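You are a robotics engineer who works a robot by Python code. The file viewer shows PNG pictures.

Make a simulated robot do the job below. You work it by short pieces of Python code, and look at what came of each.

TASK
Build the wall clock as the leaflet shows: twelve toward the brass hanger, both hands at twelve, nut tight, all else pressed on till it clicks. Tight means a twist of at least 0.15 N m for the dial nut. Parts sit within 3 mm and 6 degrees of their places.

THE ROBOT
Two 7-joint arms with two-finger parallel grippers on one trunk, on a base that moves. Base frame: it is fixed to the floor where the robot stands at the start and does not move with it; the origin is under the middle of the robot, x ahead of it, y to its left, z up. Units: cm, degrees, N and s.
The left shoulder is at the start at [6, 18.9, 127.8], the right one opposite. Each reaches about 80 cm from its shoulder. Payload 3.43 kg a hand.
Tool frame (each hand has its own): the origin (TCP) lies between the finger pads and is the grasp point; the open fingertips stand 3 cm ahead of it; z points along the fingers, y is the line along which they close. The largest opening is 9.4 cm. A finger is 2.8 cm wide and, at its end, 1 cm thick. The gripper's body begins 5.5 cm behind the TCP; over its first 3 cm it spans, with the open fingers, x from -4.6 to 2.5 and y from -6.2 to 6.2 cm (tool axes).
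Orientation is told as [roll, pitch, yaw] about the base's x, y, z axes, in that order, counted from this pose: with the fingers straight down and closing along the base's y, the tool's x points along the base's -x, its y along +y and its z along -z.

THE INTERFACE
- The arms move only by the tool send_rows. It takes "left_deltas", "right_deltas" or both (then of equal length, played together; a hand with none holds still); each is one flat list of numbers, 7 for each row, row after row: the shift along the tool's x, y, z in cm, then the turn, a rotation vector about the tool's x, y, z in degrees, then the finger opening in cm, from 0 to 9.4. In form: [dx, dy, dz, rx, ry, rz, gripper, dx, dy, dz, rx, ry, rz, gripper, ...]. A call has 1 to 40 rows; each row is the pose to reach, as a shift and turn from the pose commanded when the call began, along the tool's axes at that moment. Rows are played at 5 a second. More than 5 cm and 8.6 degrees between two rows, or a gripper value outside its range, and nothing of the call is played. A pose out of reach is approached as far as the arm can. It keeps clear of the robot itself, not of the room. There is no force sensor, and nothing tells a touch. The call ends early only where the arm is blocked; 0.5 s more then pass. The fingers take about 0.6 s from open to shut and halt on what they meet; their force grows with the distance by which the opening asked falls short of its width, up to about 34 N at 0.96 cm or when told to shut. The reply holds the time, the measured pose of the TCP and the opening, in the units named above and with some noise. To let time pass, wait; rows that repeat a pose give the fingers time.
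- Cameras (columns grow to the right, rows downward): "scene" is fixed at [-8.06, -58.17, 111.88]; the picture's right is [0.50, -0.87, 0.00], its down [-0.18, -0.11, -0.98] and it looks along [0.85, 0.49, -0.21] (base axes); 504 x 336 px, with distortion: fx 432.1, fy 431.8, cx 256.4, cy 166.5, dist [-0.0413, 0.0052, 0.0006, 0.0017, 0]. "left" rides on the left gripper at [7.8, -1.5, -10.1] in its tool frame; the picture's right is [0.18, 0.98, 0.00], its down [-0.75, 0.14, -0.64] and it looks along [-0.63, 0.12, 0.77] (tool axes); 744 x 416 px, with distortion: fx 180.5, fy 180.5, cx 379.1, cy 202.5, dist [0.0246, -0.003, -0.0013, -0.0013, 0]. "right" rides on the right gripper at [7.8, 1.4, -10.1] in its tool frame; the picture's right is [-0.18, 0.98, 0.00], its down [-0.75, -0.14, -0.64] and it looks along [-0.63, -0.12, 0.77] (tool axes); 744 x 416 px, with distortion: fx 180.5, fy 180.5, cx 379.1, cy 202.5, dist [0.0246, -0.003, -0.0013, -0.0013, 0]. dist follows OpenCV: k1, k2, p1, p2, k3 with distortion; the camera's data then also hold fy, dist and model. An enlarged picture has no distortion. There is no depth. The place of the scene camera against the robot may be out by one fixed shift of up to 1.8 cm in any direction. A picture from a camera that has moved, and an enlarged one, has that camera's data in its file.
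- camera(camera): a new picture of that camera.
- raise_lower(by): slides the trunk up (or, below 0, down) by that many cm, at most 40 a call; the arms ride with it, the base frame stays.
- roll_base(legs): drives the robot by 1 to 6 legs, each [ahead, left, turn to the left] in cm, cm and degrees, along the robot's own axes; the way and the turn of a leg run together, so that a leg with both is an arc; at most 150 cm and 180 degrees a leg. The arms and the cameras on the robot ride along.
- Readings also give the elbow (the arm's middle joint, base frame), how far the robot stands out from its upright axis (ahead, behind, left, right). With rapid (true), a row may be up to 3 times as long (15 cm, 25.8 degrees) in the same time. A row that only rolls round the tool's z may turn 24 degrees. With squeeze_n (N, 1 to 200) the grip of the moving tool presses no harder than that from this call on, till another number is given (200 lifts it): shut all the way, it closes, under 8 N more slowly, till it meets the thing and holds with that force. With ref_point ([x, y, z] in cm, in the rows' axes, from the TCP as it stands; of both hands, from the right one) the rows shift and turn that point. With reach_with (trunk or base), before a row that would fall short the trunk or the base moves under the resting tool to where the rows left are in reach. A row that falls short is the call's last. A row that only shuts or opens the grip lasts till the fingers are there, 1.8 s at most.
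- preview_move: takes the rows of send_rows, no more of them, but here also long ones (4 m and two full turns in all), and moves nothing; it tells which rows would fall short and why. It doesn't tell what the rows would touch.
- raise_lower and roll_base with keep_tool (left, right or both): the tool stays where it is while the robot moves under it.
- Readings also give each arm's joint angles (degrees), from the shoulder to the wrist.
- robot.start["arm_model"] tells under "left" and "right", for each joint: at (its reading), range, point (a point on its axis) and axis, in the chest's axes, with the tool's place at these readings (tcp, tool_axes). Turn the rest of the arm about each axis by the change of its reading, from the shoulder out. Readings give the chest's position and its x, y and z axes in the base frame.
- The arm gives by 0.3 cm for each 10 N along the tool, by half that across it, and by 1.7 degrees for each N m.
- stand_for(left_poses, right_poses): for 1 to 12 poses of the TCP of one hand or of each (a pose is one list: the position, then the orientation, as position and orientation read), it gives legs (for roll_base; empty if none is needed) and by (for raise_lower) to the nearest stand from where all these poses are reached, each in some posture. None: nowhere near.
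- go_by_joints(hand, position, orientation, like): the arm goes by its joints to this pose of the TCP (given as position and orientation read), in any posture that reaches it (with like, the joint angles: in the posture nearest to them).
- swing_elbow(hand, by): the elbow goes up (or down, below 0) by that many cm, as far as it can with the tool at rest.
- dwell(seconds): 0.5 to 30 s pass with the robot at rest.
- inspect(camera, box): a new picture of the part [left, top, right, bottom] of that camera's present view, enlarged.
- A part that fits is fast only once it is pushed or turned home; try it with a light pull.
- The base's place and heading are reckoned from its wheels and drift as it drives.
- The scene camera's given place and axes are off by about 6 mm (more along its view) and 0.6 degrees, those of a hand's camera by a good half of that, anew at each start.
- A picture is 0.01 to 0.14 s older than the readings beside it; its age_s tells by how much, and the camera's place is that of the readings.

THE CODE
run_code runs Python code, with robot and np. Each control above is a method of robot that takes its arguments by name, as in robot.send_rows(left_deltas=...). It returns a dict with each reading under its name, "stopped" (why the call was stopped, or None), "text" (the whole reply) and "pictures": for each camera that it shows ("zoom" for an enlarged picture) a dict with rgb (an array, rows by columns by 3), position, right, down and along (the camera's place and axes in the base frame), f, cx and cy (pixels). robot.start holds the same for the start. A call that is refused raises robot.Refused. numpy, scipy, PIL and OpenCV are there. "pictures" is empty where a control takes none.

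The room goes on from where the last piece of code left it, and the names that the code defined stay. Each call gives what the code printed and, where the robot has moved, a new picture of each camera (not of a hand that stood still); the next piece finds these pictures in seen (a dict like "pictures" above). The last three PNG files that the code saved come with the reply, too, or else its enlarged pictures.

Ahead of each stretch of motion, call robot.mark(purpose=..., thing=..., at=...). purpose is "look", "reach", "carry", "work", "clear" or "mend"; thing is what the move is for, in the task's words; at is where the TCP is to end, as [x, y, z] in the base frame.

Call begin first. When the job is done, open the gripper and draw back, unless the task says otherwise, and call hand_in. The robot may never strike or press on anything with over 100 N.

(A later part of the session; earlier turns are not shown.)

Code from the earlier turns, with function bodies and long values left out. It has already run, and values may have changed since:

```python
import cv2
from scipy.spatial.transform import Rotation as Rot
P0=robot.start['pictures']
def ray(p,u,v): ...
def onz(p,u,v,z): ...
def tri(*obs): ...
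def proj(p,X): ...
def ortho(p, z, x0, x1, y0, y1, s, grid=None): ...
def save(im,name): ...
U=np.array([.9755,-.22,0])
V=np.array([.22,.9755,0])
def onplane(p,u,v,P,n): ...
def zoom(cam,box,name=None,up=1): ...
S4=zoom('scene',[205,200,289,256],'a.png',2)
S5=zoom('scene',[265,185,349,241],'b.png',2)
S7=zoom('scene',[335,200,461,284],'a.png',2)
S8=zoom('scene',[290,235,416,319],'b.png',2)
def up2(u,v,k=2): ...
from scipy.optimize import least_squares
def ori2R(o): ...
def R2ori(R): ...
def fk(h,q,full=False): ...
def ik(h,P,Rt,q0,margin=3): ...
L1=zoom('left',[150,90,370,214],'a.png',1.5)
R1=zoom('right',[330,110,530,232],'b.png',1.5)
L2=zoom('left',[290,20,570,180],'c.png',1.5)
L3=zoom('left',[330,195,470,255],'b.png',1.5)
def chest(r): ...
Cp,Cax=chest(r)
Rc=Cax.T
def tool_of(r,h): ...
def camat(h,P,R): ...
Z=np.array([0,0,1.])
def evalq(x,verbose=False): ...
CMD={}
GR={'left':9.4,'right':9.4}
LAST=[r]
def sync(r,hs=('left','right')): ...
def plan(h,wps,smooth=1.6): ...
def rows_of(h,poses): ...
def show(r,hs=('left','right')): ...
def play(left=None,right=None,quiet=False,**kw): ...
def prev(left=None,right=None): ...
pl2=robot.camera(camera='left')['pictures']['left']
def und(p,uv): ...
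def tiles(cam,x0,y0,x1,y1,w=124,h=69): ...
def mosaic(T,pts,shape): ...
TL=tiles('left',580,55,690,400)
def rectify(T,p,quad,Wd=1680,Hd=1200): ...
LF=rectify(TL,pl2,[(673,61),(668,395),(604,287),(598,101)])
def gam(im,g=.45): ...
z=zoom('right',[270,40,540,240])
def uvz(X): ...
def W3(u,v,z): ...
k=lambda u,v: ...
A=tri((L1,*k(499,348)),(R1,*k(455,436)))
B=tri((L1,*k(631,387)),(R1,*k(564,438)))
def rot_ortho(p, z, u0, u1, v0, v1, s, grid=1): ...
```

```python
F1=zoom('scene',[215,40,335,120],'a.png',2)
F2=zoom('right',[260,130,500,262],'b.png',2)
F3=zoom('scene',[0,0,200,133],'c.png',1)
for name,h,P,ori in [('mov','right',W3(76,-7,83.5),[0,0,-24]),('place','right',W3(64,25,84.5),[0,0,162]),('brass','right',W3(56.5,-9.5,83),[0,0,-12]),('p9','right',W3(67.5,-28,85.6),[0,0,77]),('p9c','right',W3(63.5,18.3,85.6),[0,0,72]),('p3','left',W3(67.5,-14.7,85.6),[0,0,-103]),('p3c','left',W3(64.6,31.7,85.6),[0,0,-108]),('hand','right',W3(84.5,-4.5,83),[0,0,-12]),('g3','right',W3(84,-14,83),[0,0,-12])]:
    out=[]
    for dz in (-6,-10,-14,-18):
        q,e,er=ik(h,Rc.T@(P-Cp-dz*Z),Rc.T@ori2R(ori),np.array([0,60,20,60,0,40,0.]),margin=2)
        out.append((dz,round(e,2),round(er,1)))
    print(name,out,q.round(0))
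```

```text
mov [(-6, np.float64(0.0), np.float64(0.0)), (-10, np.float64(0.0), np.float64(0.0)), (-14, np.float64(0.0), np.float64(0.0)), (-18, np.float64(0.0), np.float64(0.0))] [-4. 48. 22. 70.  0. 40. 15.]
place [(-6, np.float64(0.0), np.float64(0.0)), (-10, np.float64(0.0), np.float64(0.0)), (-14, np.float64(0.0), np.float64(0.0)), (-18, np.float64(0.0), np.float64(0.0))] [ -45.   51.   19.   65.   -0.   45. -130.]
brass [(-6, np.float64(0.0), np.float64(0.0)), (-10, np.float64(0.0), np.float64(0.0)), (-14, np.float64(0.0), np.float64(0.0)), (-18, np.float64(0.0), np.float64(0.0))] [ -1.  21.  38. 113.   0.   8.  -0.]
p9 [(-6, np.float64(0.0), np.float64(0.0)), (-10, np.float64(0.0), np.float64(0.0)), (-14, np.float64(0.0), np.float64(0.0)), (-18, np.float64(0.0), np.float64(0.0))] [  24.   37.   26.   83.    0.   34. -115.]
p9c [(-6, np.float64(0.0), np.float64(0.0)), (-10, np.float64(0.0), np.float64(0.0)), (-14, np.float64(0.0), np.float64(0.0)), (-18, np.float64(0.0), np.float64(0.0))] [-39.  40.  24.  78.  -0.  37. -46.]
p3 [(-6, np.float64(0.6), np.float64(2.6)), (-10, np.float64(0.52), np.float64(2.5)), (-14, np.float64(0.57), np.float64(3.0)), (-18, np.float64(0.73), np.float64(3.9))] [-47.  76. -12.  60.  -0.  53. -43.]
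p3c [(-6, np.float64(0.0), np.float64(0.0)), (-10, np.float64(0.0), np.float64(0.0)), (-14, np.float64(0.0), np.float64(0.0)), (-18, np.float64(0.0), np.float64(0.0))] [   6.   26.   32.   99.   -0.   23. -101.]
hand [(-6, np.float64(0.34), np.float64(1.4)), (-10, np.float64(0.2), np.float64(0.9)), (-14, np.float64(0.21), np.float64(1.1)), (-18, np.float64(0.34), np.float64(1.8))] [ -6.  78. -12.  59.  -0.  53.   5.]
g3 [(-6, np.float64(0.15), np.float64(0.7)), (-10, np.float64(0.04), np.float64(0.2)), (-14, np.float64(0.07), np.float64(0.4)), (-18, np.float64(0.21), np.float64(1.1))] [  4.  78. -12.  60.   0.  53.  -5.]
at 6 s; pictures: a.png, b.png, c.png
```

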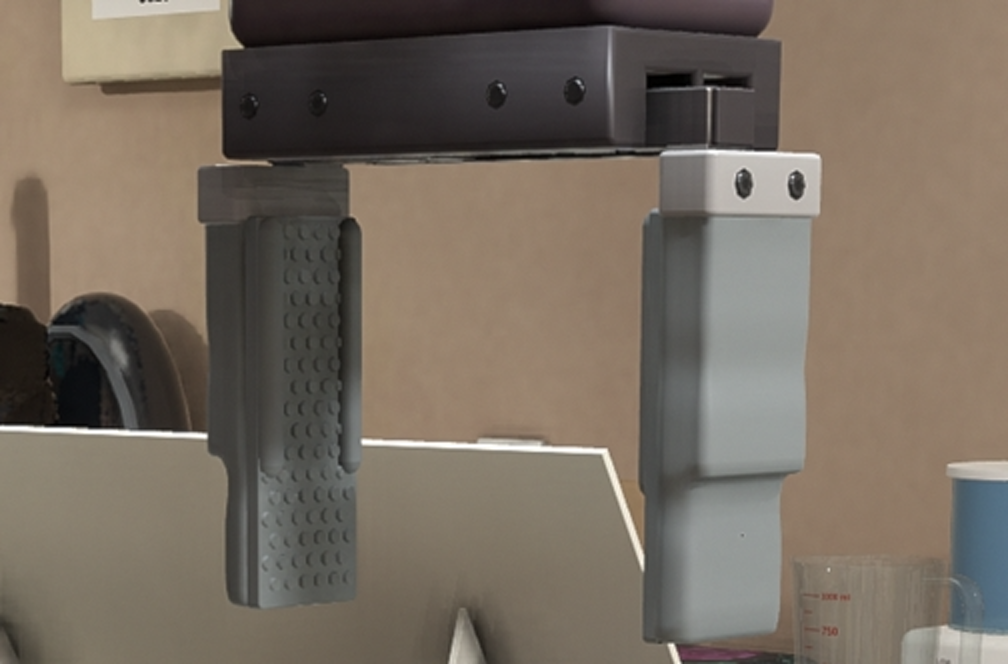

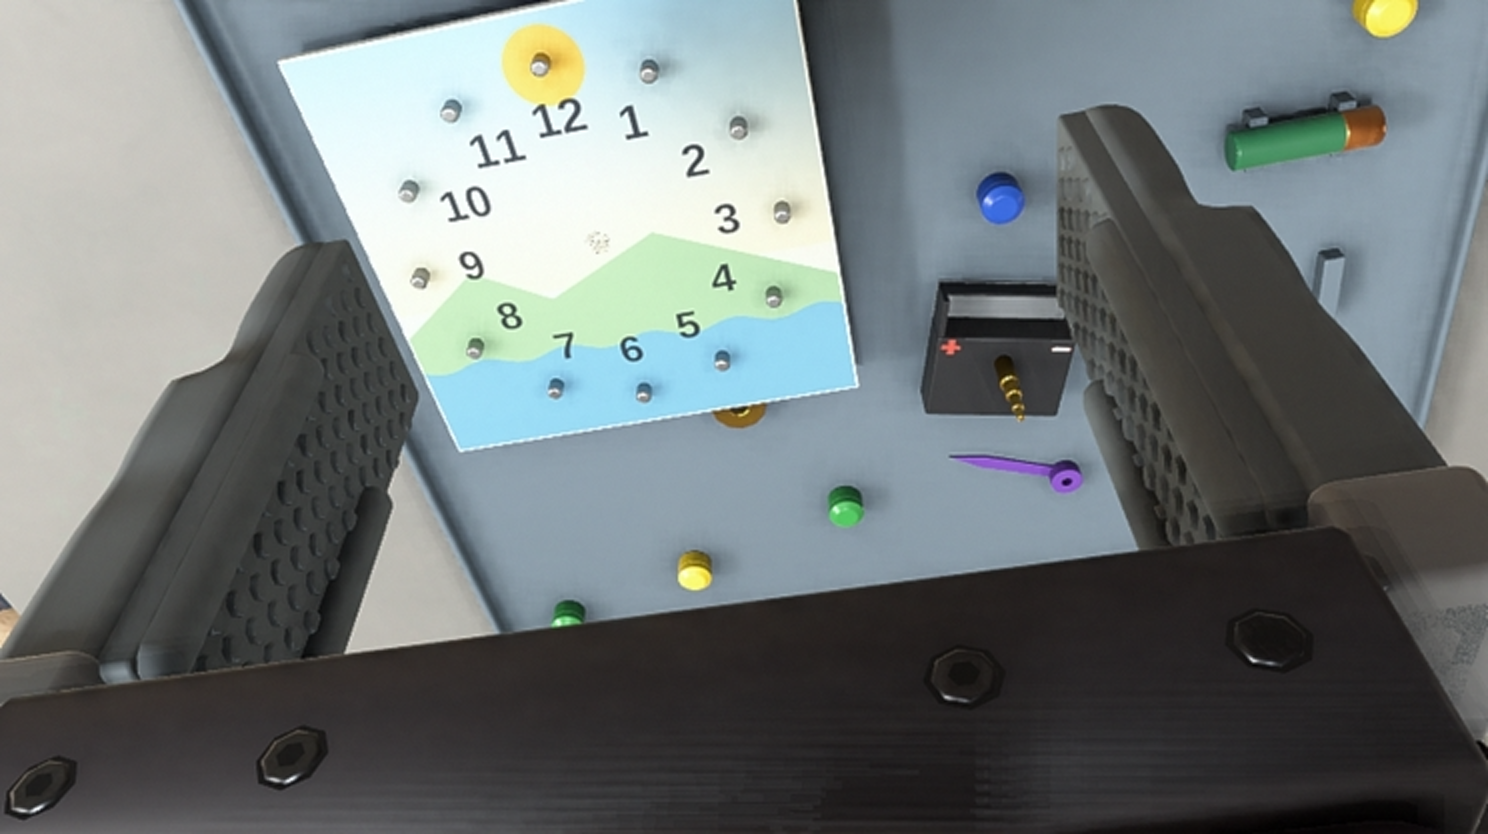

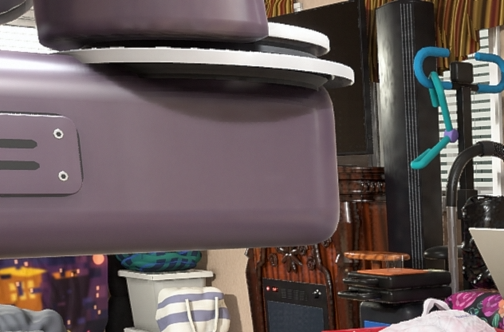

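```python
mov0=W3(76.1,-7.1,0)
robot.mark(purpose='reach',thing='the movement',at=list((mov0+83.6*Z).round(1)))
r=robot.raise_lower(by=-10);print(r['text']);sync(r)
LSB=(W3(62,47,97),ori2R([0,-20,-103]))
pL=plan('left',[(W3(84,31,122),Rot.from_matrix(CMD['left'][1]).__mul__(Rot.from_rotvec(.45*Rot.from_matrix(CMD['left'][1].T@LSB[1]).as_rotvec())).as_matrix(),9.4,4),(*LSB,6,4)])
pR=plan('right',[(mov0+95*Z,ori2R([0,0,-24.2]),7.4,3.5),(mov0+89.5*Z,None,7.4,2.5)])
prev(left=pL,right=pR)
```

```text
time: 8.0
left_position: [101.73, -1.1, 129.19]
left_orientation: [-66.6, -10.0, 40.6]
left_opening: 9.37
left_joint angles: [4.1, 57.1, -5.0, 36.8, 53.1, 42.4, 18.6]
left_elbow: [61.77, 16.28, 133.09]
right_position: [51.94, -26.1, 98.73]
right_orientation: [0.0, 0.0, -13.3]
right_opening: 9.4
right_joint angles: [8.0, 16.0, 20.1, 125.0, 0.1, 18.8, -8.1]
right_elbow: [40.78, -21.96, 143.73]
trunk travel left (down, up): [-75.0, 24.0]
robot x, y, heading: [23.73, 4.12, -13.4]
stands out: [81.5, 26.3, 29.0, 29.1]
chest position: [23.84, 3.99, 117.76]
chest axes: [[0.9733, -0.2295, -0.0018], [0.2295, 0.9733, 0.0], [0.0017, -0.0004, 1.0]]
19 rows: left hand would fall short: row 4, 5, 6, 7, 8, 9, 10, 11, 12, 13, 14, 15, 16, 17, 18, 19 (row 4: joint 6 at its end (1 is at the shoulder); short by 0.4 cm and 1.0 degrees; another posture of the arm reaches the last pose; with reach_with the robot looks for a place from which the rows are in reach)
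at 8 s; pictures: scene, right, left
```

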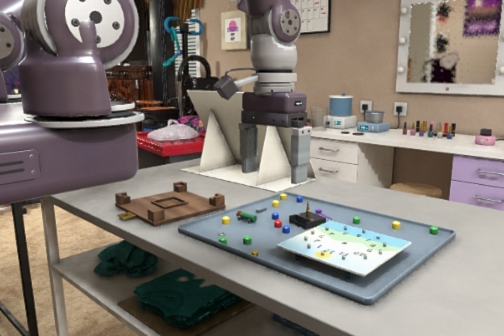

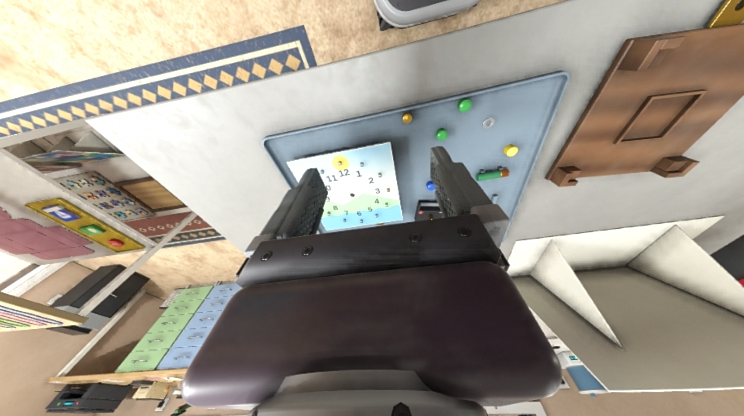

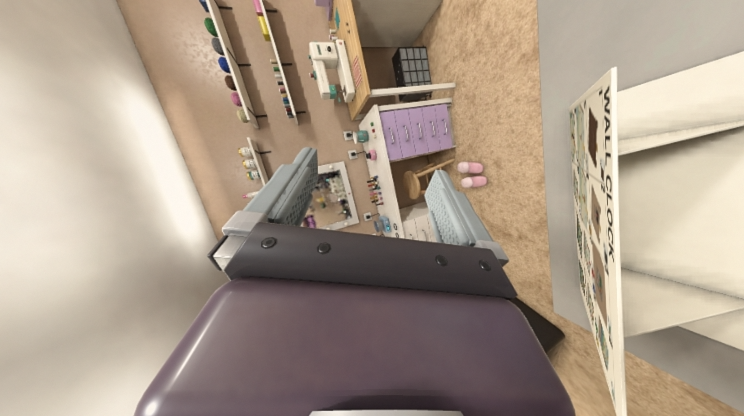

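```python
P2=dict(seen);RD2=r
def jwps(h,P,R,g,v=4,n=8,qn=None):
    r=LAST[0];Cp,Ca=chest(r);Rc=Ca.T;qa=np.array(r[h+'_joint angles'])
    qb,e,er=ik(h,Rc.T@(P-Cp),Rc.T@R,np.array(qn if qn is not None else [0,40,20,90,0,30,0.]))
    print('ik',qb.round(0),round(e,2),round(er,2))
    pa=Cp+Rc@fk(h,qa)[0];off=CMD[h][0]-pa;out=[]
    for s in np.linspace(0,1,n+1)[1:-1]:
        p,Rr=fk(h,qa+(qb-qa)*s);out.append((Cp+Rc@p+off*(1-s),Rc@Rr,GR[h]+(g-GR[h])*s,v))
    return out+[(P,R,g,v)]
LAST[0]=r
w=jwps('left',*LSB,6,qn=[30,30,20,100,0,30,-100])
for x in w: print(uvz(x[0]),uvz(x[0]+3*x[1][:,2]),R2ori(x[1]).round(0))
pL=plan('left',w)
prev(left=pL,right=pR)
```

```text
ik [  38.   37.   19.   91.   21.   49. -144.] 0.0 0.0
[ 98.23  26.84 123.62] [100.46  25.58 122.06] [-55. -25.  31.]
[ 95.7   32.05 118.29] [ 97.73  30.97 116.37] [-39. -35.  14.]
[ 91.98  36.71 113.31] [ 93.76  35.79 111.08] [-21. -37.  -8.]
[ 87.23  40.66 108.79] [ 88.7   39.83 106.31] [ -7. -34. -30.]
[ 81.64  43.74 104.83] [ 82.75  42.95 102.16] [  1. -27. -50.]
[ 75.42  45.85 101.51] [76.16 45.04 98.71] [  3. -21. -68.]
[68.8  46.94 98.88] [69.16 46.05 96.04] [  1. -19. -85.]
[62. 47. 97.] [61.99 45.97 94.18] [   0.  -20. -103.]
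21 rows: every row is in reach
at 8 s; pictures: scene
```

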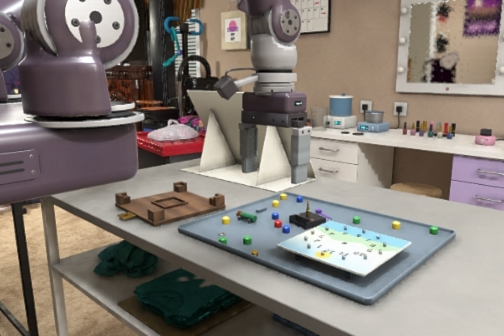

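```python
bump=[3,5.5,7,7,6,4,2,0]
w2=[(x[0]+b*Z-0.3*b*U,)+tuple(x[1:]) for x,b in zip(w,bump)]
pL=plan('left',w2)
t=robot.preview_move(left_deltas=rows_of('left',pL))['text'];print(t)
if 'every row is in reach' in t:
    r=play(left=pL,right=pR)
```

```text
every row is in reach
left [70.8  32.38 97.23] [-0.3, -19.7, -102.8] open 6.05 err [-0.02  0.17  0.23] rot err [0.4 0.2 0.1] q [38.4, 30.9, 29.3, 83.8, 20.0, 50.3, -142.8]
right [ 72.72 -23.75  89.55] [0.1, 0.3, -23.8] open 7.39 err [ 0.05 -0.08  0.05] rot err [0.2 0.2 0.4] q [-3.5, 54.7, 14.0, 74.8, 0.3, 36.6, 13.9]
t 13.3 stopped None chest [23.97, 4.09, 117.94]
at 13 s; pictures: scene, right, left
```

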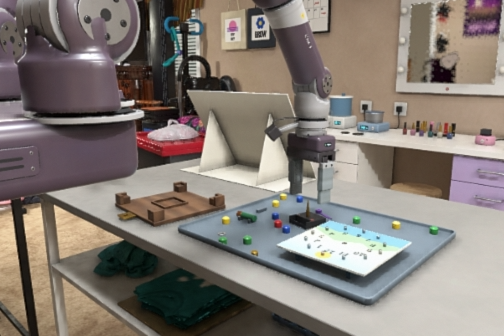

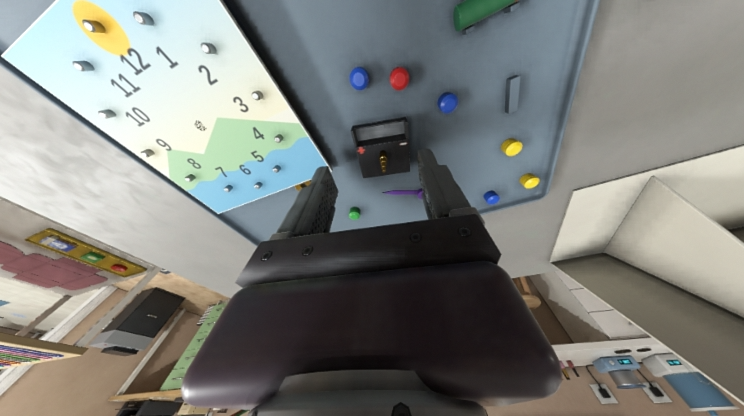

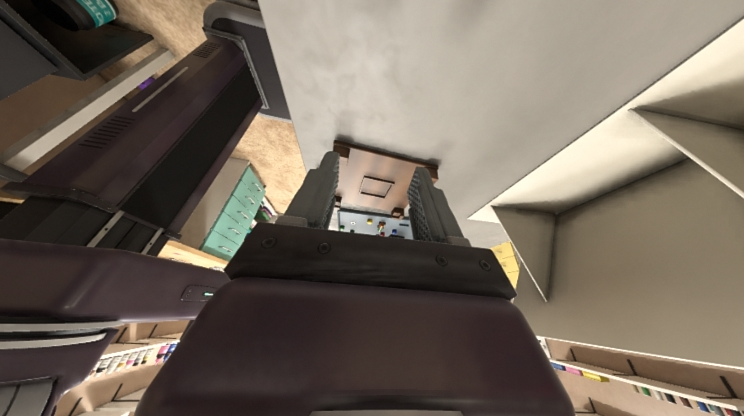

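```python
rr=[robot.inspect(camera='right',box=[330,100,454,190]) for i in range(6)]
print(rr[0].keys());print(rr[0]['text'])
for x in rr:
    p=x['pictures']['zoom'];print(p['position'],p['along'],p['f'],p['cx'],p['cy'],x.get('right_position'),x.get('right_orientation'),x.get('time'))
save(cv2.resize(rr[0]['pictures']['zoom']['rgb'],None,fx=2,fy=2,interpolation=cv2.INTER_CUBIC),'a.png')
```

```text
dict_keys(['stopped', 'text', '4.68 times; it has an f, cx and cy of its own', 'pictures'])
4.68 times; it has an f, cx and cy of its own
[ 66.09 -19.35  99.54] [ 0.5276 -0.3607 -0.7691] 844.3 311.8 474.8 None None None
[ 66.09 -19.35  99.54] [ 0.5276 -0.3607 -0.7691] 844.3 311.8 474.8 None None None
[ 66.09 -19.35  99.54] [ 0.5276 -0.3607 -0.7691] 844.3 311.8 474.8 None None None
[ 66.09 -19.35  99.54] [ 0.5276 -0.3607 -0.7691] 844.3 311.8 474.8 None None None
[ 66.09 -19.35  99.54] [ 0.5276 -0.3607 -0.7691] 844.3 311.8 474.8 None None None
[ 66.09 -19.35  99.54] [ 0.5276 -0.3607 -0.7691] 844.3 311.8 474.8 None None None
at 13 s; pictures: a.png
```

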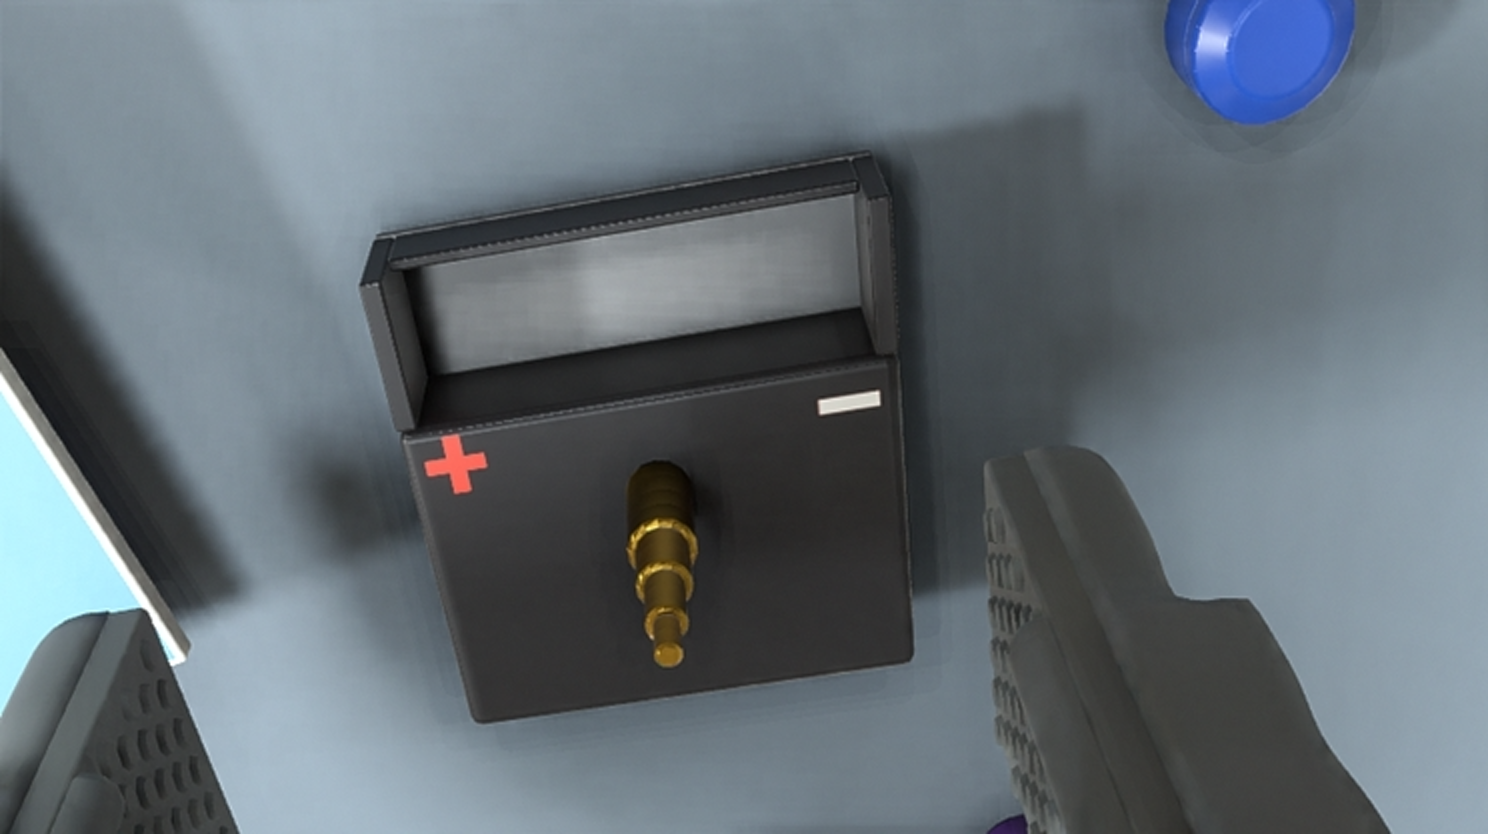

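```python
P3=dict(seen);RD3=r
for h in('left','right'):
    for rd,pp in((robot.start,P0),(RD2,P2),(RD3,P3),(RD2,RD2['pictures']),(RD3,RD3['pictures'])):
        if h not in pp: continue
        P,R=tool_of(rd,h);p=pp[h]
        print(h,(R.T@(np.array(p['position'])-P)).round(2),(R.T@np.array(p['along'])).round(4),(R.T@np.array(p['right'])).round(4),p['position'])
x=robot.camera(camera='right');print(x.keys(),x['text'],x['pictures']['right']['position'])
```

```text
left [  7.79  -1.52 -10.  ] [-0.6319  0.1184  0.7659] [0.1854 0.9827 0.001 ] [ 32.92   5.79 119.4 ]
left [  7.86  -1.45 -10.04] [-0.6312  0.1201  0.7662] [ 0.184   0.9829 -0.0024] [ 89.53  -0.18 133.06]
left [  7.59  -1.44 -10.06] [-0.6323  0.1167  0.7659] [0.1833 0.9831 0.0015] [ 71.78  42.97 104.15]
right [  7.79   1.5  -10.09] [-0.6302 -0.1173  0.7674] [-1.831e-01  9.830e-01 -1.000e-04] [ 26.76 -21.4  118.69]
right [ 7.65  1.47 -9.99] [-0.6307 -0.1169  0.7672] [-0.1836  0.983  -0.001 ] [ 44.83 -22.91 108.72]
right [ 7.89  1.37 -9.95] [-0.6323 -0.1185  0.7656] [-0.1861  0.9826 -0.0017] [ 66.09 -19.35  99.54]
dict_keys(['stopped', 'text', 'taken', 'pictures']) taken [ 66.09 -19.35  99.54]
at 13 s; pictures: none, as the robot has not moved
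```

```python
def orth(al,ri):
    al=np.array(al,float);al/=np.linalg.norm(al);ri=np.array(ri,float);ri-=al*(ri@al);ri/=np.linalg.norm(ri)
    return np.array([ri,np.cross(al,ri),al]).T
NOM={'right':(np.array([7.8,1.44,-10.06]),orth([-.6312,-.1178,.7666],[-.184,.983,0])),'left':(np.array([7.8,-1.46,-10.06]),orth([-.6312,.1178,.7666],[.184,.983,0]))}
def toolpose(h,p):
    t,M=NOM[h];Wm=orth(p['along'],p['right']);R=Wm@M.T
    return np.array(p['position'])-R@t,R
for h in('left','right'):
    P,R=toolpose(h,P3[h]);print(h,(P-CMD[h][0]).round(2),np.degrees(Rot.from_matrix(R@CMD[h][1].T).as_rotvec()).round(2))
def intool(h,p):
    q=dict(p);t,M=NOM[h];q.update(position=t,right=M[:,0],down=M[:,1],along=M[:,2]);return q
M3=rr[0]['pictures']['zoom']
for p,w_ in((F2,9.4),(M3,7.39)):
    print((proj(intool('right',p),[[1.4,w_/2,3],[-1.4,w_/2,3],[1.4,-w_/2,3],[-1.4,-w_/2,3]])*2+.5).round(0))
for uv in [(474,723),(914,660),(360,285),(891,195)]:
    print(uvz(onz(M3,*up2(*uv),81.6)))
print(tri((M3,*up2(668,655)),(R1,*k(533,440))),tri((M3,*up2(474,723)),(R1,*k(455,436))),tri((M3,*up2(914,660)),(R1,*k(564,438))))
```

```text
left [-0.06 -0.03  0.31] [0.29 0.27 0.05]
right [-0.06 -0.12 -0.05] [0.23 0.11 0.26]
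[[1099.  124.]
 [1096.  317.]
 [ 365.  251.]
 [ 440.  417.]]
[[1039.  475.]
 [1048.  758.]
 [ 178.  623.]
 [ 279.  875.]]
[ 78.48 -10.2   81.6 ]
[79.66 -4.89 81.6 ]
[73.21 -9.04 81.6 ]
[74.41 -3.67 81.6 ]
(array([ 73.38, -23.79,  84.69]), [0.02, 0.02]) (array([ 74.56, -27.45,  81.07]), [0.0, 0.0]) (array([ 77.01, -22.41,  80.97]), [0.01, 0.01])
at 13 s; pictures: none, as the robot has not moved
```

```python
VIEWS={}
def snap(name,h,boxes):
    T=[robot.inspect(camera=h,box=[int(x) for x in b])['pictures']['zoom'] for b in boxes]
    VIEWS[name]=dict(h=h,T=T,cmd=CMD.get(h),rd=LAST[0]);return T
def grid(x0,y0,x1,y1,w=186,h=104):
    nx=max(1,int(np.ceil((x1-x0-12)/(w-12))));ny=max(1,int(np.ceil((y1-y0-12)/(h-12))))
    return [[x,y,x+w,y+h] for y in np.linspace(y0,max(y0,y1-h),ny) for x in np.linspace(x0,max(x0,x1-w),nx)]
snap('r3','right',grid(30,0,560,240))
snap('l3','left',grid(310,130,450,245,124,69))
G=W3(76.65,-6.75,83.45);Rg=ori2R([0,0,-25.2])
robot.mark(purpose='reach',thing='the movement',at=list(G.round(1)))
r=play(right=plan('right',[(G+3.5*Z,Rg,7.1,2.),(G,None,7.1,1.6)]))
T=snap('r4','right',[[300,110,460,230]]+grid(30,0,600,240))
save(cv2.resize(T[0]['rgb'],None,fx=2,fy=2,interpolation=cv2.INTER_CUBIC),'a.png')
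z=zoom('scene',[275,185,359,241],'b.png',2)
```

```text
right [ 73.28 -23.5   83.5 ] [0.0, 0.3, -24.8] open 7.11 err [-0.01 -0.05  0.05] rot err [0.1 0.3 0.4] q [-4.0, 64.6, 14.1, 67.3, 0.2, 34.2, 15.5]
t 15.1 stopped None chest [23.95, 4.11, 117.94]
at 15 s; pictures: scene, right, a.png, b.png
```

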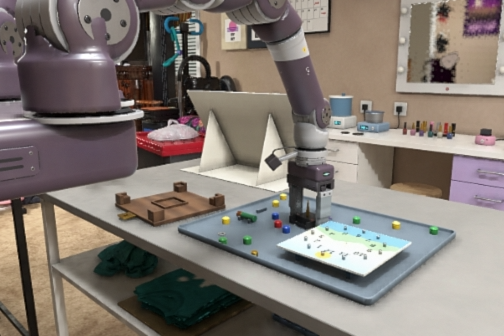

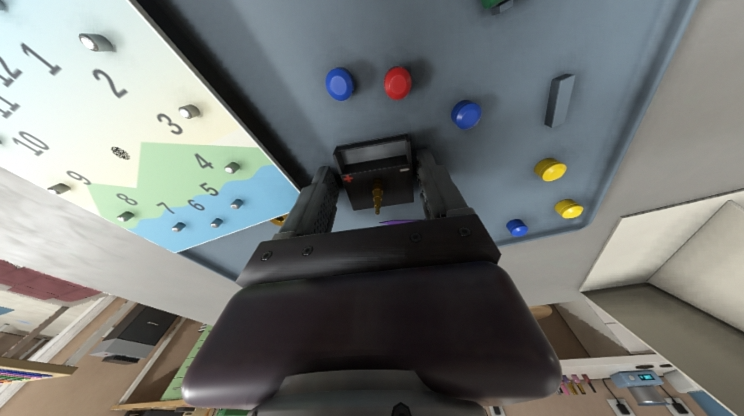

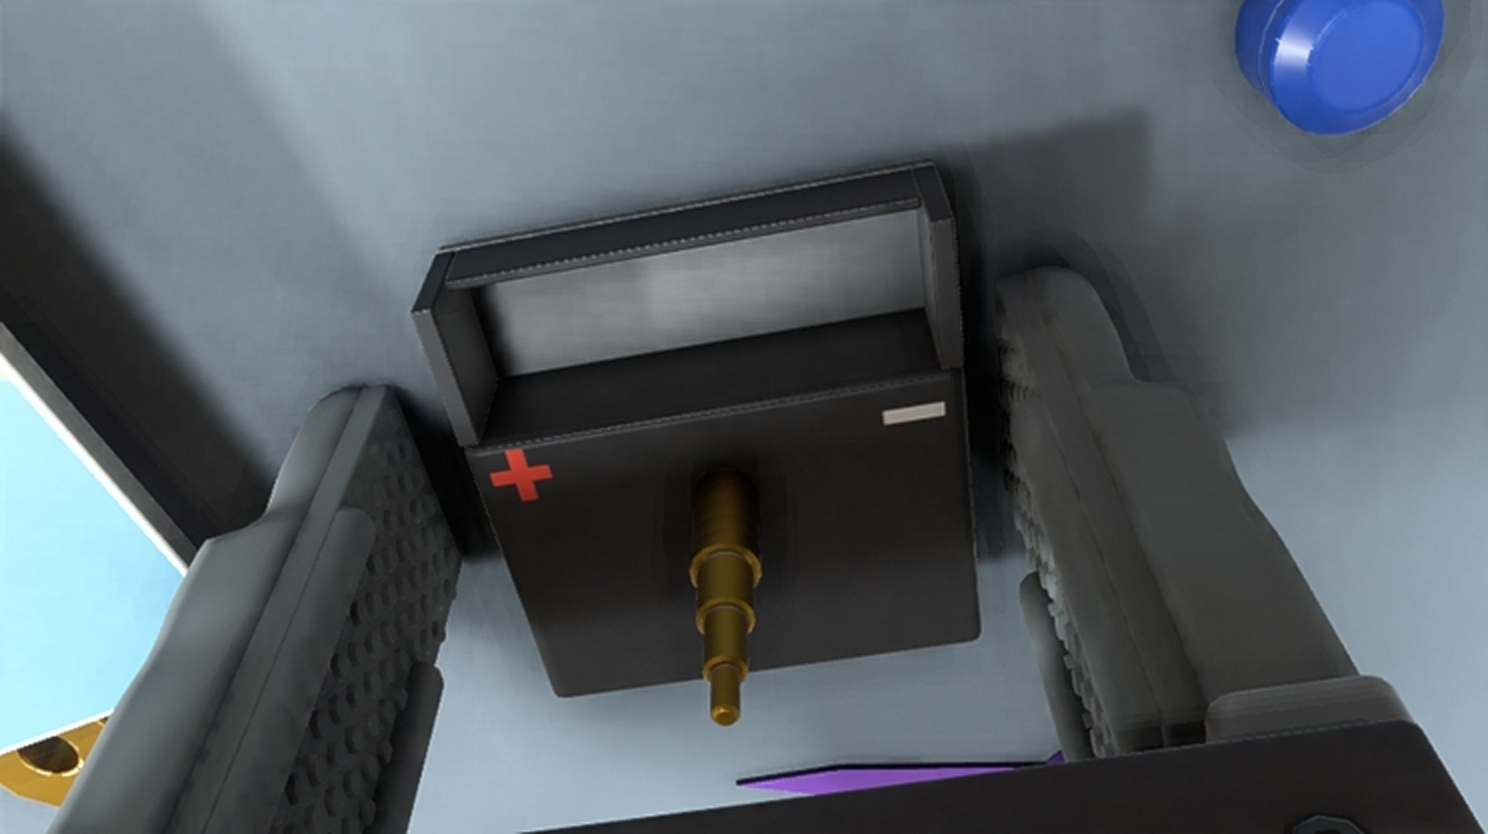

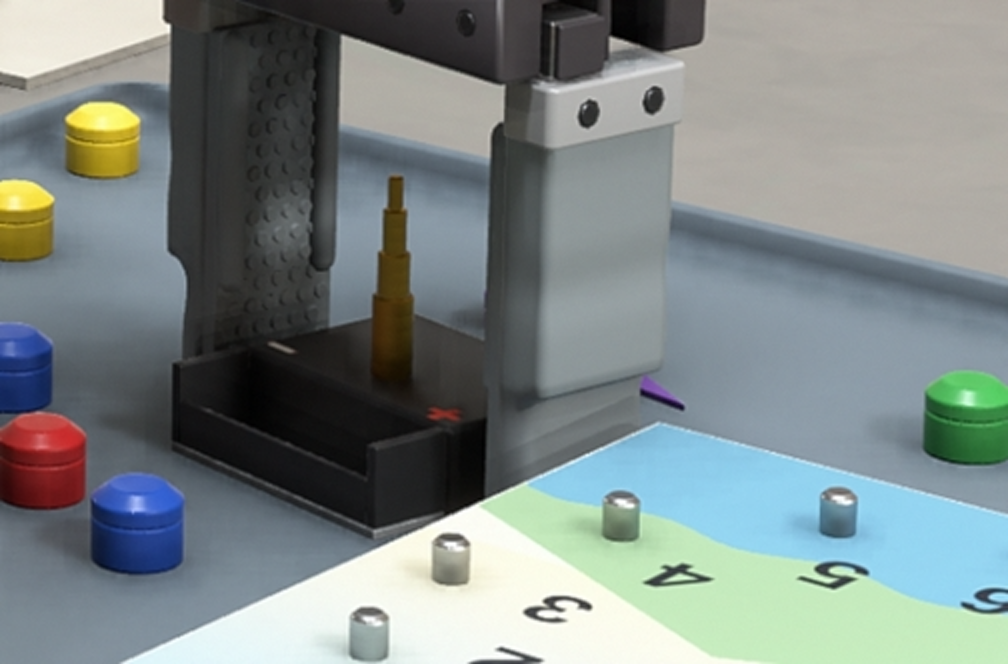

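```python
OBS=[]   # (view,hand,picture,u,v,feature)
FOBS=[]  # (hand,picture,u,v,opening,sx,sy)
def ob(view,h,p,k,**f):
    for n,(u,v) in f.items(): OBS.append((view,h,p,*up2(u,v,k),n))
def fob(h,p,k,w_,pts):
    for (sx,sy),(u,v) in pts.items(): FOBS.append((h,p,*up2(u,v,k),w_,sx,sy))
M4=VIEWS['r4']['T'][0]
ob('r3','right',M3,2,plus=(456,465),minus=(849,402),tip=(668,655),mfl=(474,722),mfr=(913,660),mnl=(360,285),mnr=(890,195),mbl=(376,234),mbr=(870,151),b1=(1279,40),dial4=(186,661))
ob('r4','right',M4,2,plus=(521,475),minus=(914,412),tip=(725,714),mfl=(557,697),mfr=(980,637),mnl=(412,311),mnr=(952,217),mbl=(440,247),mbr=(934,160),b1=(1367,46))
ob('r1','right',F2,2,plus=(951,347),minus=(1061,349),tip=(1019,417),mfl=(926,412),mfr=(1058,415),mbl=(937,281),b2=(1002,203),dial4=(858,386),dial8=(460,451),dial10=(278,62),hole=(597,241),g3=(846,514),y4=(695,577),phub=(1067,481),ptip=(949,457))
ob('r1','right',R1,1.5,y1=(838,101),dial2=(343,55))
ob('l1','left',L1,1.5,plus=(509,283),minus=(621,321),tip=(522,356),mfl=(499,348),mfr=(631,387),b2=(545,148),y1=(883,84),dial4=(409,290),hole=(62,21),ptip=(559,409),g3=(445,432),y4=(292,456),b1=(741,293))
ob('s','scene',S5,2,plus=(562,413),minus=(400,347),tip=(515,175),mnl=(492,443),mnr=(292,362),mbl=(492,535),mbr=(292,447),mfl=(728,390),dial4=(779,422),ptip=(803,405),phub=(640,291),b1=(128,328),b2=(256,480))
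ob('s','scene',S7,2,dial8=(605,327),dial10=(231,583),hole=(80,336),g3=(173,131),y4=(485,171))
ob('s','scene',S4,2,y1=(253,200),dial2=(848,533))
fob('right',F2,2,9.4,{(1,1):(1059,116),(1,-1):(347,240),(-1,-1):(418,397)})
fob('right',M3,2,7.4,{(1,1):(984,463),(1,-1):(146,610)})
fob('right',M4,2,7.1,{(1,1):(1000,282),(1,-1):(383,387),(-1,-1):(462,557)})
fob('left',L1,1.5,9.4,{(1,-1):(831,296),(-1,-1):(835,447)})
fob('left',L3,1.5,9.4,{(-1,1):(753,75)})
CAL={h:np.zeros(6) for h in('left','right','scene')}
def fixcam(h,p,cal=None,dv=None):
    d=CAL[h] if cal is None else cal;q=dict(p);Wm=orth(p['along'],p['right']);pos=np.array(p['position'],float)
    if dv is not None:
        Rv=Rot.from_rotvec(np.radians(dv[3:])).as_matrix();Wm=Rv@Wm;pos=pos+dv[:3]
    pos=pos+Wm@d[:3];Wm=Wm@Rot.from_rotvec(np.radians(d[3:])).as_matrix()
    q.update(position=pos,right=Wm[:,0],down=Wm[:,1],along=Wm[:,2]);return q
PT={};DV={};FG=np.zeros(3)
def ba(verbose=True,extra=None):
    feats=sorted({o[5] for o in OBS});feats=[f for f in feats if len({o[0] for o in OBS if o[5]==f})>1]
    obs=[o for o in OBS if o[5] in feats];views=sorted({o[0] for o in obs if o[1]!='scene'})
    X0=[PT[f] if f in PT else tri(*[(o[2],o[3],o[4]) for o in obs if o[5]==f])[0] for f in feats]
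    x0=np.r_[CAL['left'],CAL['right'],CAL['scene'],FG,np.concatenate([DV.get(v,np.zeros(6)) for v in views]),np.ravel(X0)]
    groups={}
    for o in obs: groups.setdefault((o[0],o[1],id(o[2])),[]).append(o)
    def un(x):
        return dict(left=x[:6],right=x[6:12],scene=x[12:18]),x[18:21],{v:x[21+6*i:27+6*i] for i,v in enumerate(views)},{f:x[21+6*len(views)+3*i:24+6*len(views)+3*i] for i,f in enumerate(feats)}
    def f(x,rep=False):
        cal,fg,dv,pt=un(x);res=[];names=[]
        for (v,h,_),os_ in groups.items():
            c=fixcam(h,os_[0][2],cal[h],dv.get(v));e=np.atleast_2d(proj(c,[pt[o[5]] for o in os_]))-np.array([o[3:5] for o in os_])
            res+=list(e.ravel()/1.);names+=[(v,o[5],ee.round(1)) for o,ee in zip(os_,e)]
        for h,p,u,v,w_,sx,sy in FOBS:
            e=proj(fixcam(h,intool(h,p),cal[h]),[sx*(1.4+fg[0]),sy*(w_/2+fg[1]),3+fg[2]])-[u,v];res+=list(e/1.5);names.append((h,(w_,sx,sy),e.round(1)))
        if rep: return names
        for h in('left','right'): res+=list(cal[h]/[.3,.3,.3,.35,.35,.35])
        res+=list(cal['scene']/[1.2,1.2,1.5,.6,.6,.6])+list(fg/[.1,.1,.03])
        for v in views: res+=list(dv[v]/[.05,.05,.05,.1,.1,.1])
        if extra: res+=list(extra(pt))
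        return np.array(res)
    s=least_squares(f,x0,loss='soft_l1',f_scale=2,max_nfev=30);cal,fg,dv,pt=un(s.x)
    CAL.update(cal);FG[:]=fg;DV.update(dv);PT.update(pt)
    sdv=np.sqrt(np.diag(np.linalg.pinv(s.jac.T@s.jac)))
    for i,h in enumerate(('left','right','scene')): print(h,cal[h].round(2),'+-',sdv[6*i:6*i+6].round(2))
    print('finger',fg.round(2),'cost',round(s.cost,1),'n',len(s.fun))
    if verbose:
        print('views',{v:d.round(2).tolist() for v,d in dv.items()})
        print('big',[(a,b,c.tolist()) for a,b,c in f(s.x,True) if np.abs(c).max()>2.])
ba()
for f_,X in PT.items(): print(f_,uvz(X),end='; ')
print(np.linalg.norm(PT['mnl']-PT['mnr']),np.linalg.norm(PT['dial4']-PT['dial8']))
```

```text
left [ 0.19 -0.02 -0.   -0.22  0.28  0.04] +- [0.05 0.06 0.16 0.2  0.17 0.14]
right [ 0.28  0.2  -0.53 -0.33  0.4   0.06] +- [0.05 0.06 0.19 0.17 0.17 0.14]
scene [ 0.17  0.14  0.56  0.12 -0.42  0.05] +- [0.32 0.49 0.35 0.3  0.2  0.26]
finger [-0.06  0.05  0.  ] cost 36.5 n 209
views {'l1': [0.01, -0.01, -0.02, 0.01, -0.02, -0.03], 'r1': [-0.0, 0.0, 0.04, -0.02, -0.05, 0.02], 'r3': [-0.04, 0.02, -0.0, 0.01, 0.04, 0.07], 'r4': [0.03, -0.01, -0.01, 0.02, -0.02, -0.05]}
big [('right', (7.1, 1, 1), [-3.2, -0.5]), ('right', (7.1, 1, -1), [3.9, -1.1]), ('right', (7.1, -1, -1), [-0.0, 2.2])]
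b1 [74.57  0.74 81.64]; b2 [69.8  -6.19 81.61]; dial10 [ 59.47 -29.49  82.45]; dial2 [ 59.54 -12.38  82.3 ]; dial4 [ 76.29 -12.46  82.5 ]; dial8 [ 76.4  -29.37  82.54]; g3 [ 84.14 -13.84  81.62]; hole [ 67.84 -21.    82.59]; mbl [73.28 -8.67 80.32]; mbr [74.51 -3.25 80.29]; mfl [78.68 -9.84 81.89]; mfr [79.78 -4.45 81.99]; minus [76.4  -4.25 81.98]; mnl [73.27 -8.65 82.  ]; mnr [74.5  -3.25 81.92]; phub [84.58 -3.81 80.99]; plus [75.45 -8.57 81.99]; ptip [82.62 -8.88 80.36]; tip [76.6  -6.57 85.64]; y1 [65.23  6.67 81.64]; y4 [ 86.88 -21.54  81.59]; 5.540166332115363 16.91528883558302
at 15 s; pictures: none, as the robot has not moved
```

```python
G=W3(76.58,-6.6,84.05)
r=play(right=[(G,Rg,6.6),(G,Rg,6.2)],quiet=True)
r=play(right=[(G,Rg,0)],squeeze_n=20)
T=snap('r5','right',[[300,110,460,230]]);save(cv2.resize(T[0]['rgb'],None,fx=2,fy=2,interpolation=cv2.INTER_CUBIC),'a.png')
pk=W3(64.1,25.1,0)
def yawR(y,p=0,r_=0): return ori2R([r_,p,y])
def rollpath(h,wps,smooth=1.6):
    return plan(h,wps,smooth)
w=[(G+4.5*Z,yawR(-22),0,2.5),(W3(74,1,92),yawR(25),0,4),(W3(69,13,92.5),yawR(85),0,4),(W3(64.8,23,90.5),yawR(145),0,4),(pk+88*Z,yawR(162.3),0,2.5)]
pR=plan('right',w)
prev(right=pR)
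```

```text
right [ 73.34 -23.27  84.11] [-0.2, 0.4, -24.9] open 5.54 err [0.09 0.02 0.06] rot err [-0.   0.4  0.3] q [-4.3, 63.8, 14.0, 67.7, 0.0, 34.8, 15.9]
t 16.7 stopped None chest [23.98, 4.09, 117.94]
28 rows: right hand would fall short: row 27, 28 (row 27: joint 7 at its end (1 is at the shoulder); short by 0.3 cm and 56.0 degrees; another posture of the arm reaches the last pose; with reach_with the robot looks for a place from which the rows are in reach)
at 17 s; pictures: scene, right, a.png
```

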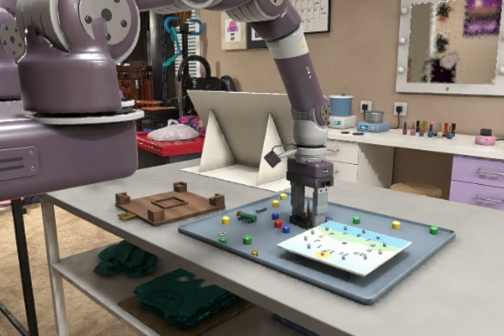

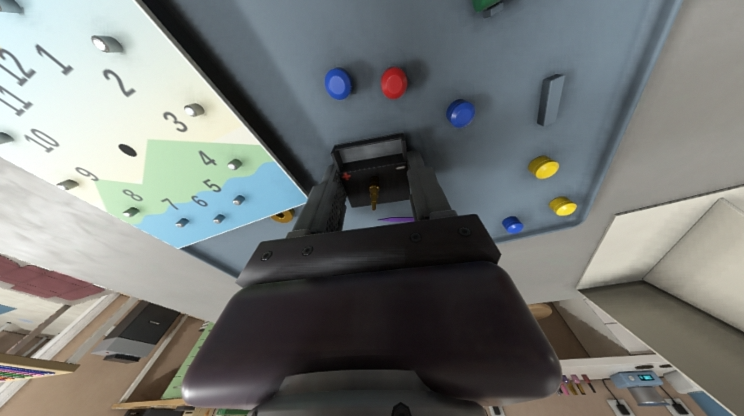

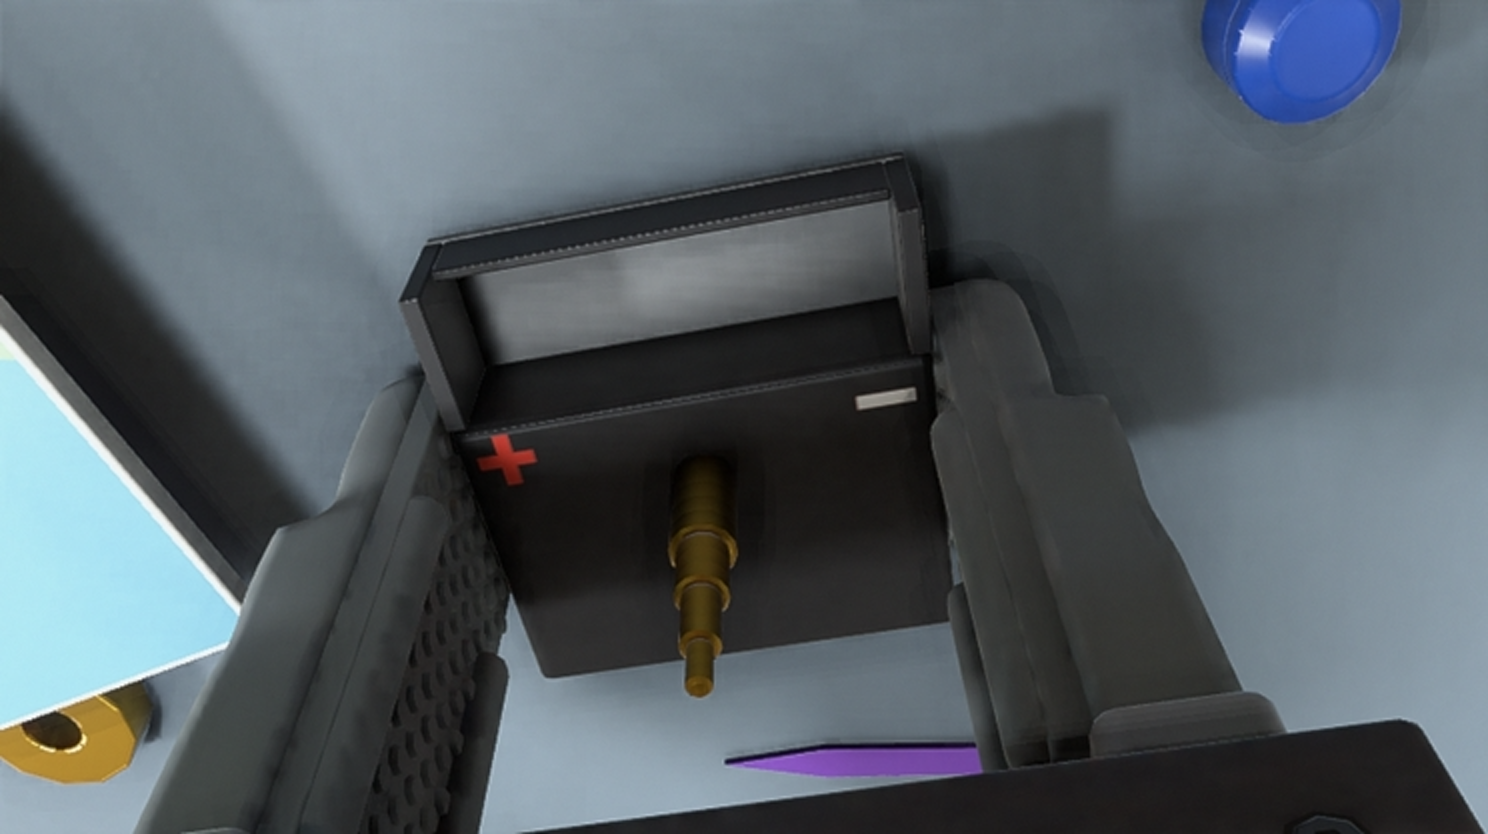

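```python
def rows_of(h,poses):
    P,R=CMD[h];rows=[];last=np.zeros(3)
    for p,Rr,g in poses:
        rv=np.degrees(Rot.from_matrix(R.T@Rr).as_rotvec());a=np.linalg.norm(rv)
        if a>1e-6: rv=min([rv*(1+k_*360/a) for k_ in(-1,0,1)],key=lambda c:np.linalg.norm(c-last))
        last=rv
        rows+=list(R.T@(p-P))+list(rv)+[float(np.clip(g,0,9.4))]
    return [float(x) for x in rows]
def ok(left=None,right=None):
    d={h:list(p) for h,p in(('left',left),('right',right)) if p}
    n=max(len(p) for p in d.values())
    for h in d: d[h]+= [d[h][-1]]*(n-len(d[h]))
    t=robot.preview_move(**{h+'_deltas':rows_of(h,p[:40]) for h,p in d.items()})['text']
    if 'every row is in reach' not in t: print(n,'rows:',t);return False
    return True
if ok(right=pR):
    robot.mark(purpose='carry',thing='the movement',at=list((pk+84.5*Z).round(1)))
    r=play(right=pR)
    T=snap('r6','right',[[290,70,470,220]]+grid(130,0,620,240));save(cv2.resize(T[0]['rgb'],None,fx=2,fy=2,interpolation=cv2.INTER_CUBIC),'a.png')
    TLz=snap('l6','left',[[320,135,444,225]]);save(cv2.resize(TLz[0]['rgb'],None,fx=2,fy=2,interpolation=cv2.INTER_CUBIC),'b.png')
```

```text
right [68.02 10.22 88.07] [0.0, -0.2, 162.2] open 5.54 err [-0.03 -0.16  0.07] rot err [ 0.1  0.2 -0.1] q [-44.7, 59.6, 13.9, 66.7, 0.3, 39.7, -131.1]
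t 22.8 stopped None chest [23.95, 4.16, 118.07]
at 23 s; pictures: scene, right, a.png, b.png
```

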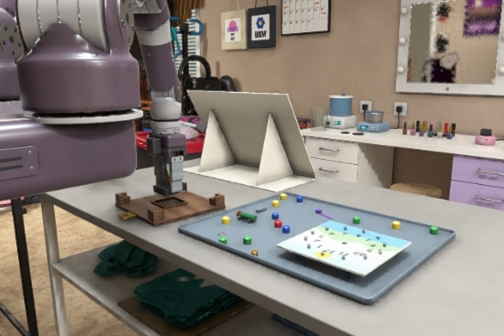

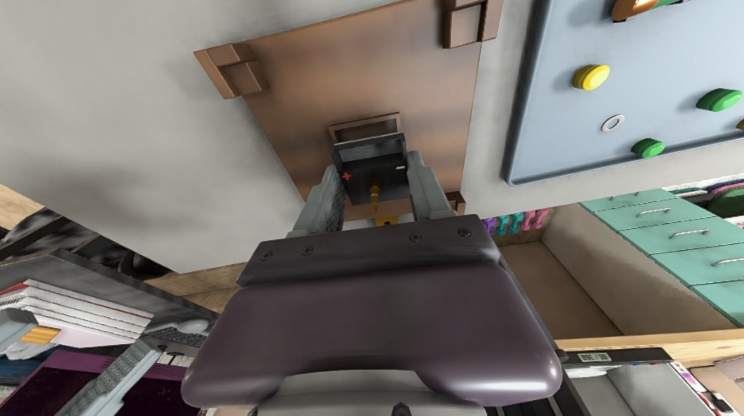

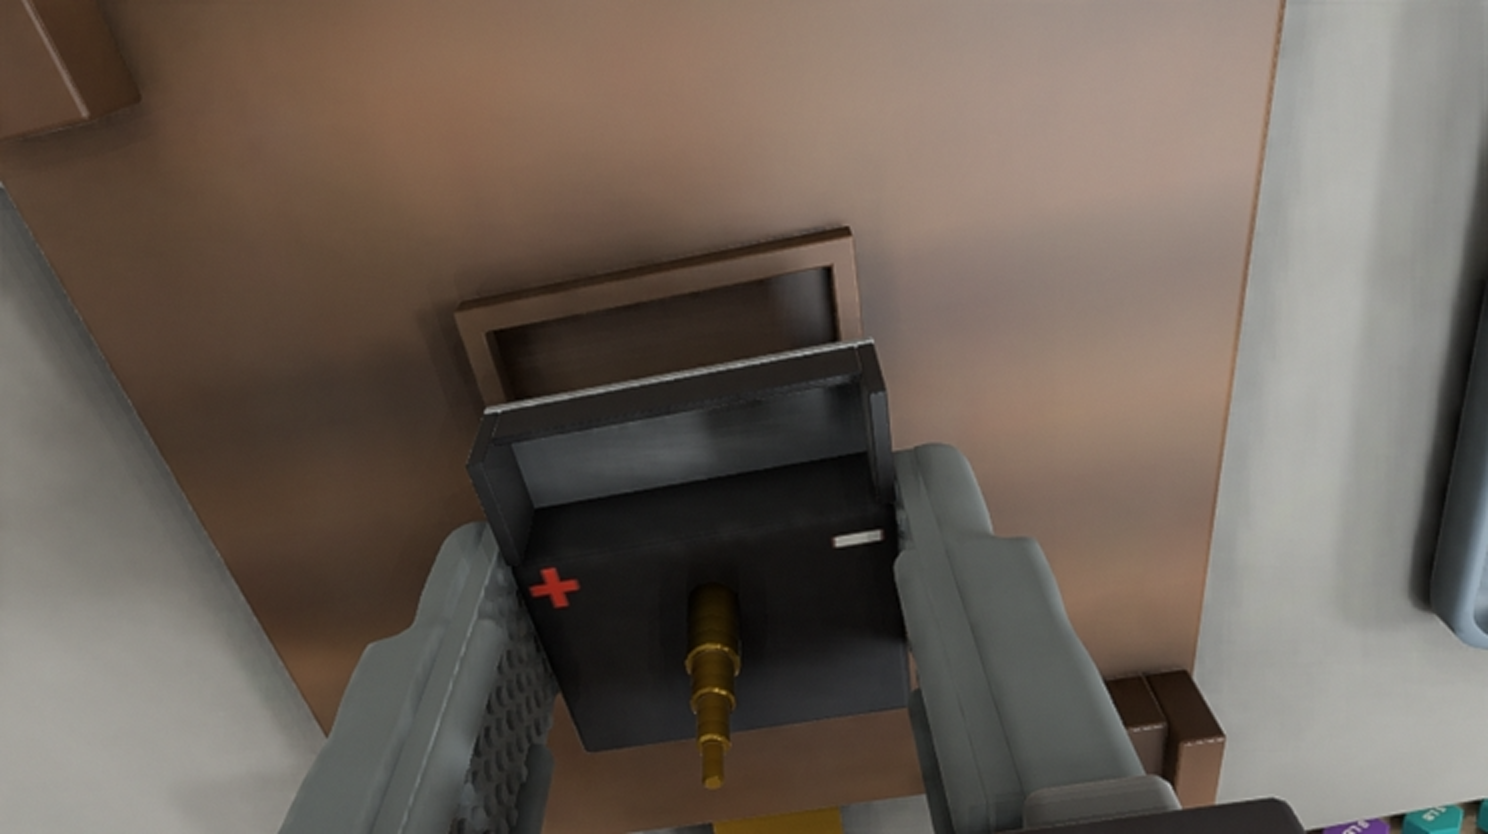

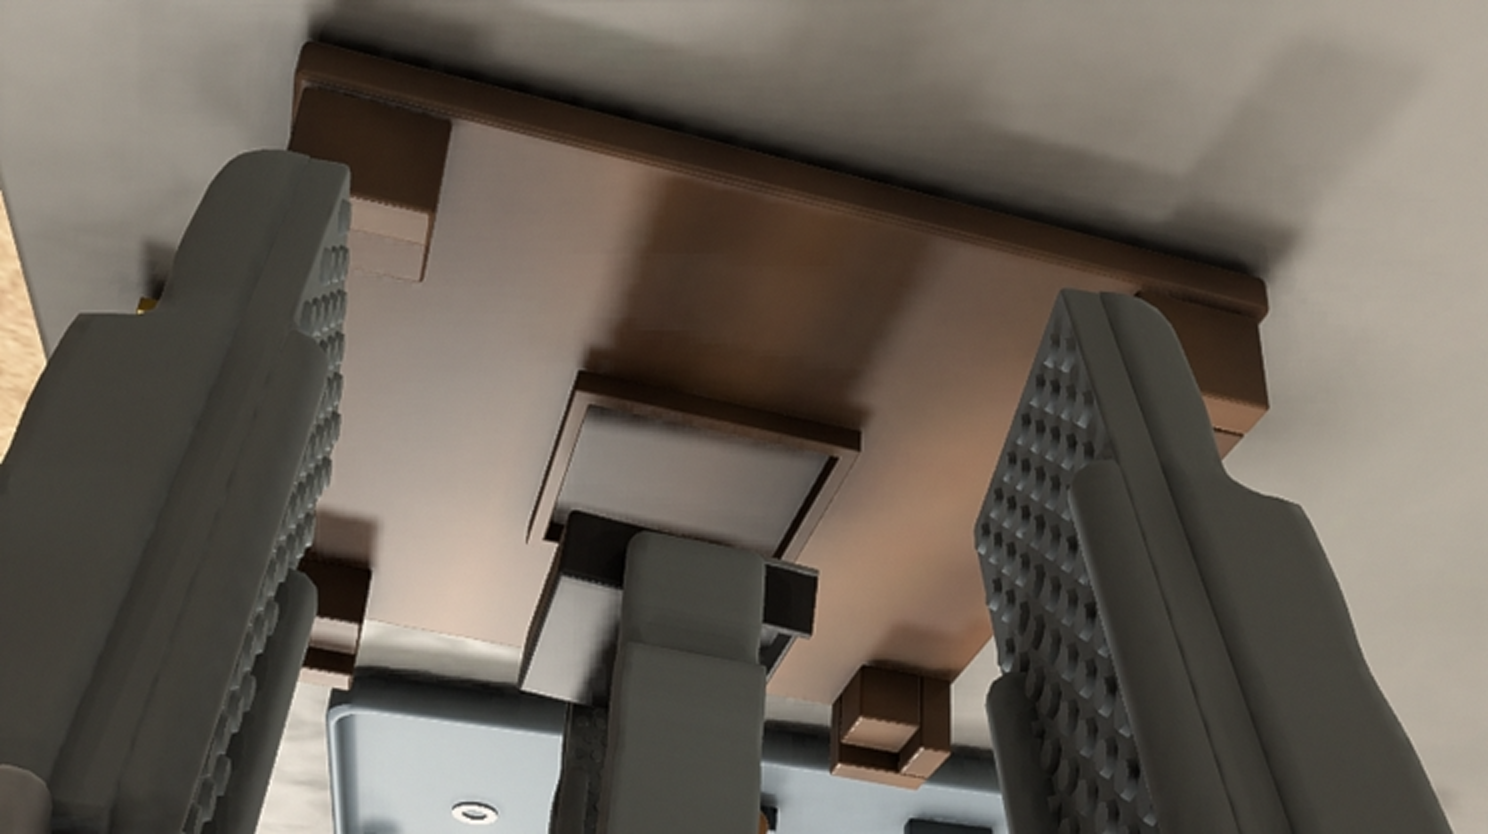

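```python
M6=VIEWS['r6']['T'][0];N6=VIEWS['l6']['T'][0]
M6b=zoom('right',[560,55,744,170],'a.png',2)
M6c=zoom('right',[170,20,330,120],'b.png',1.5)
```

```text
at 23 s; pictures: a.png, b.png
```

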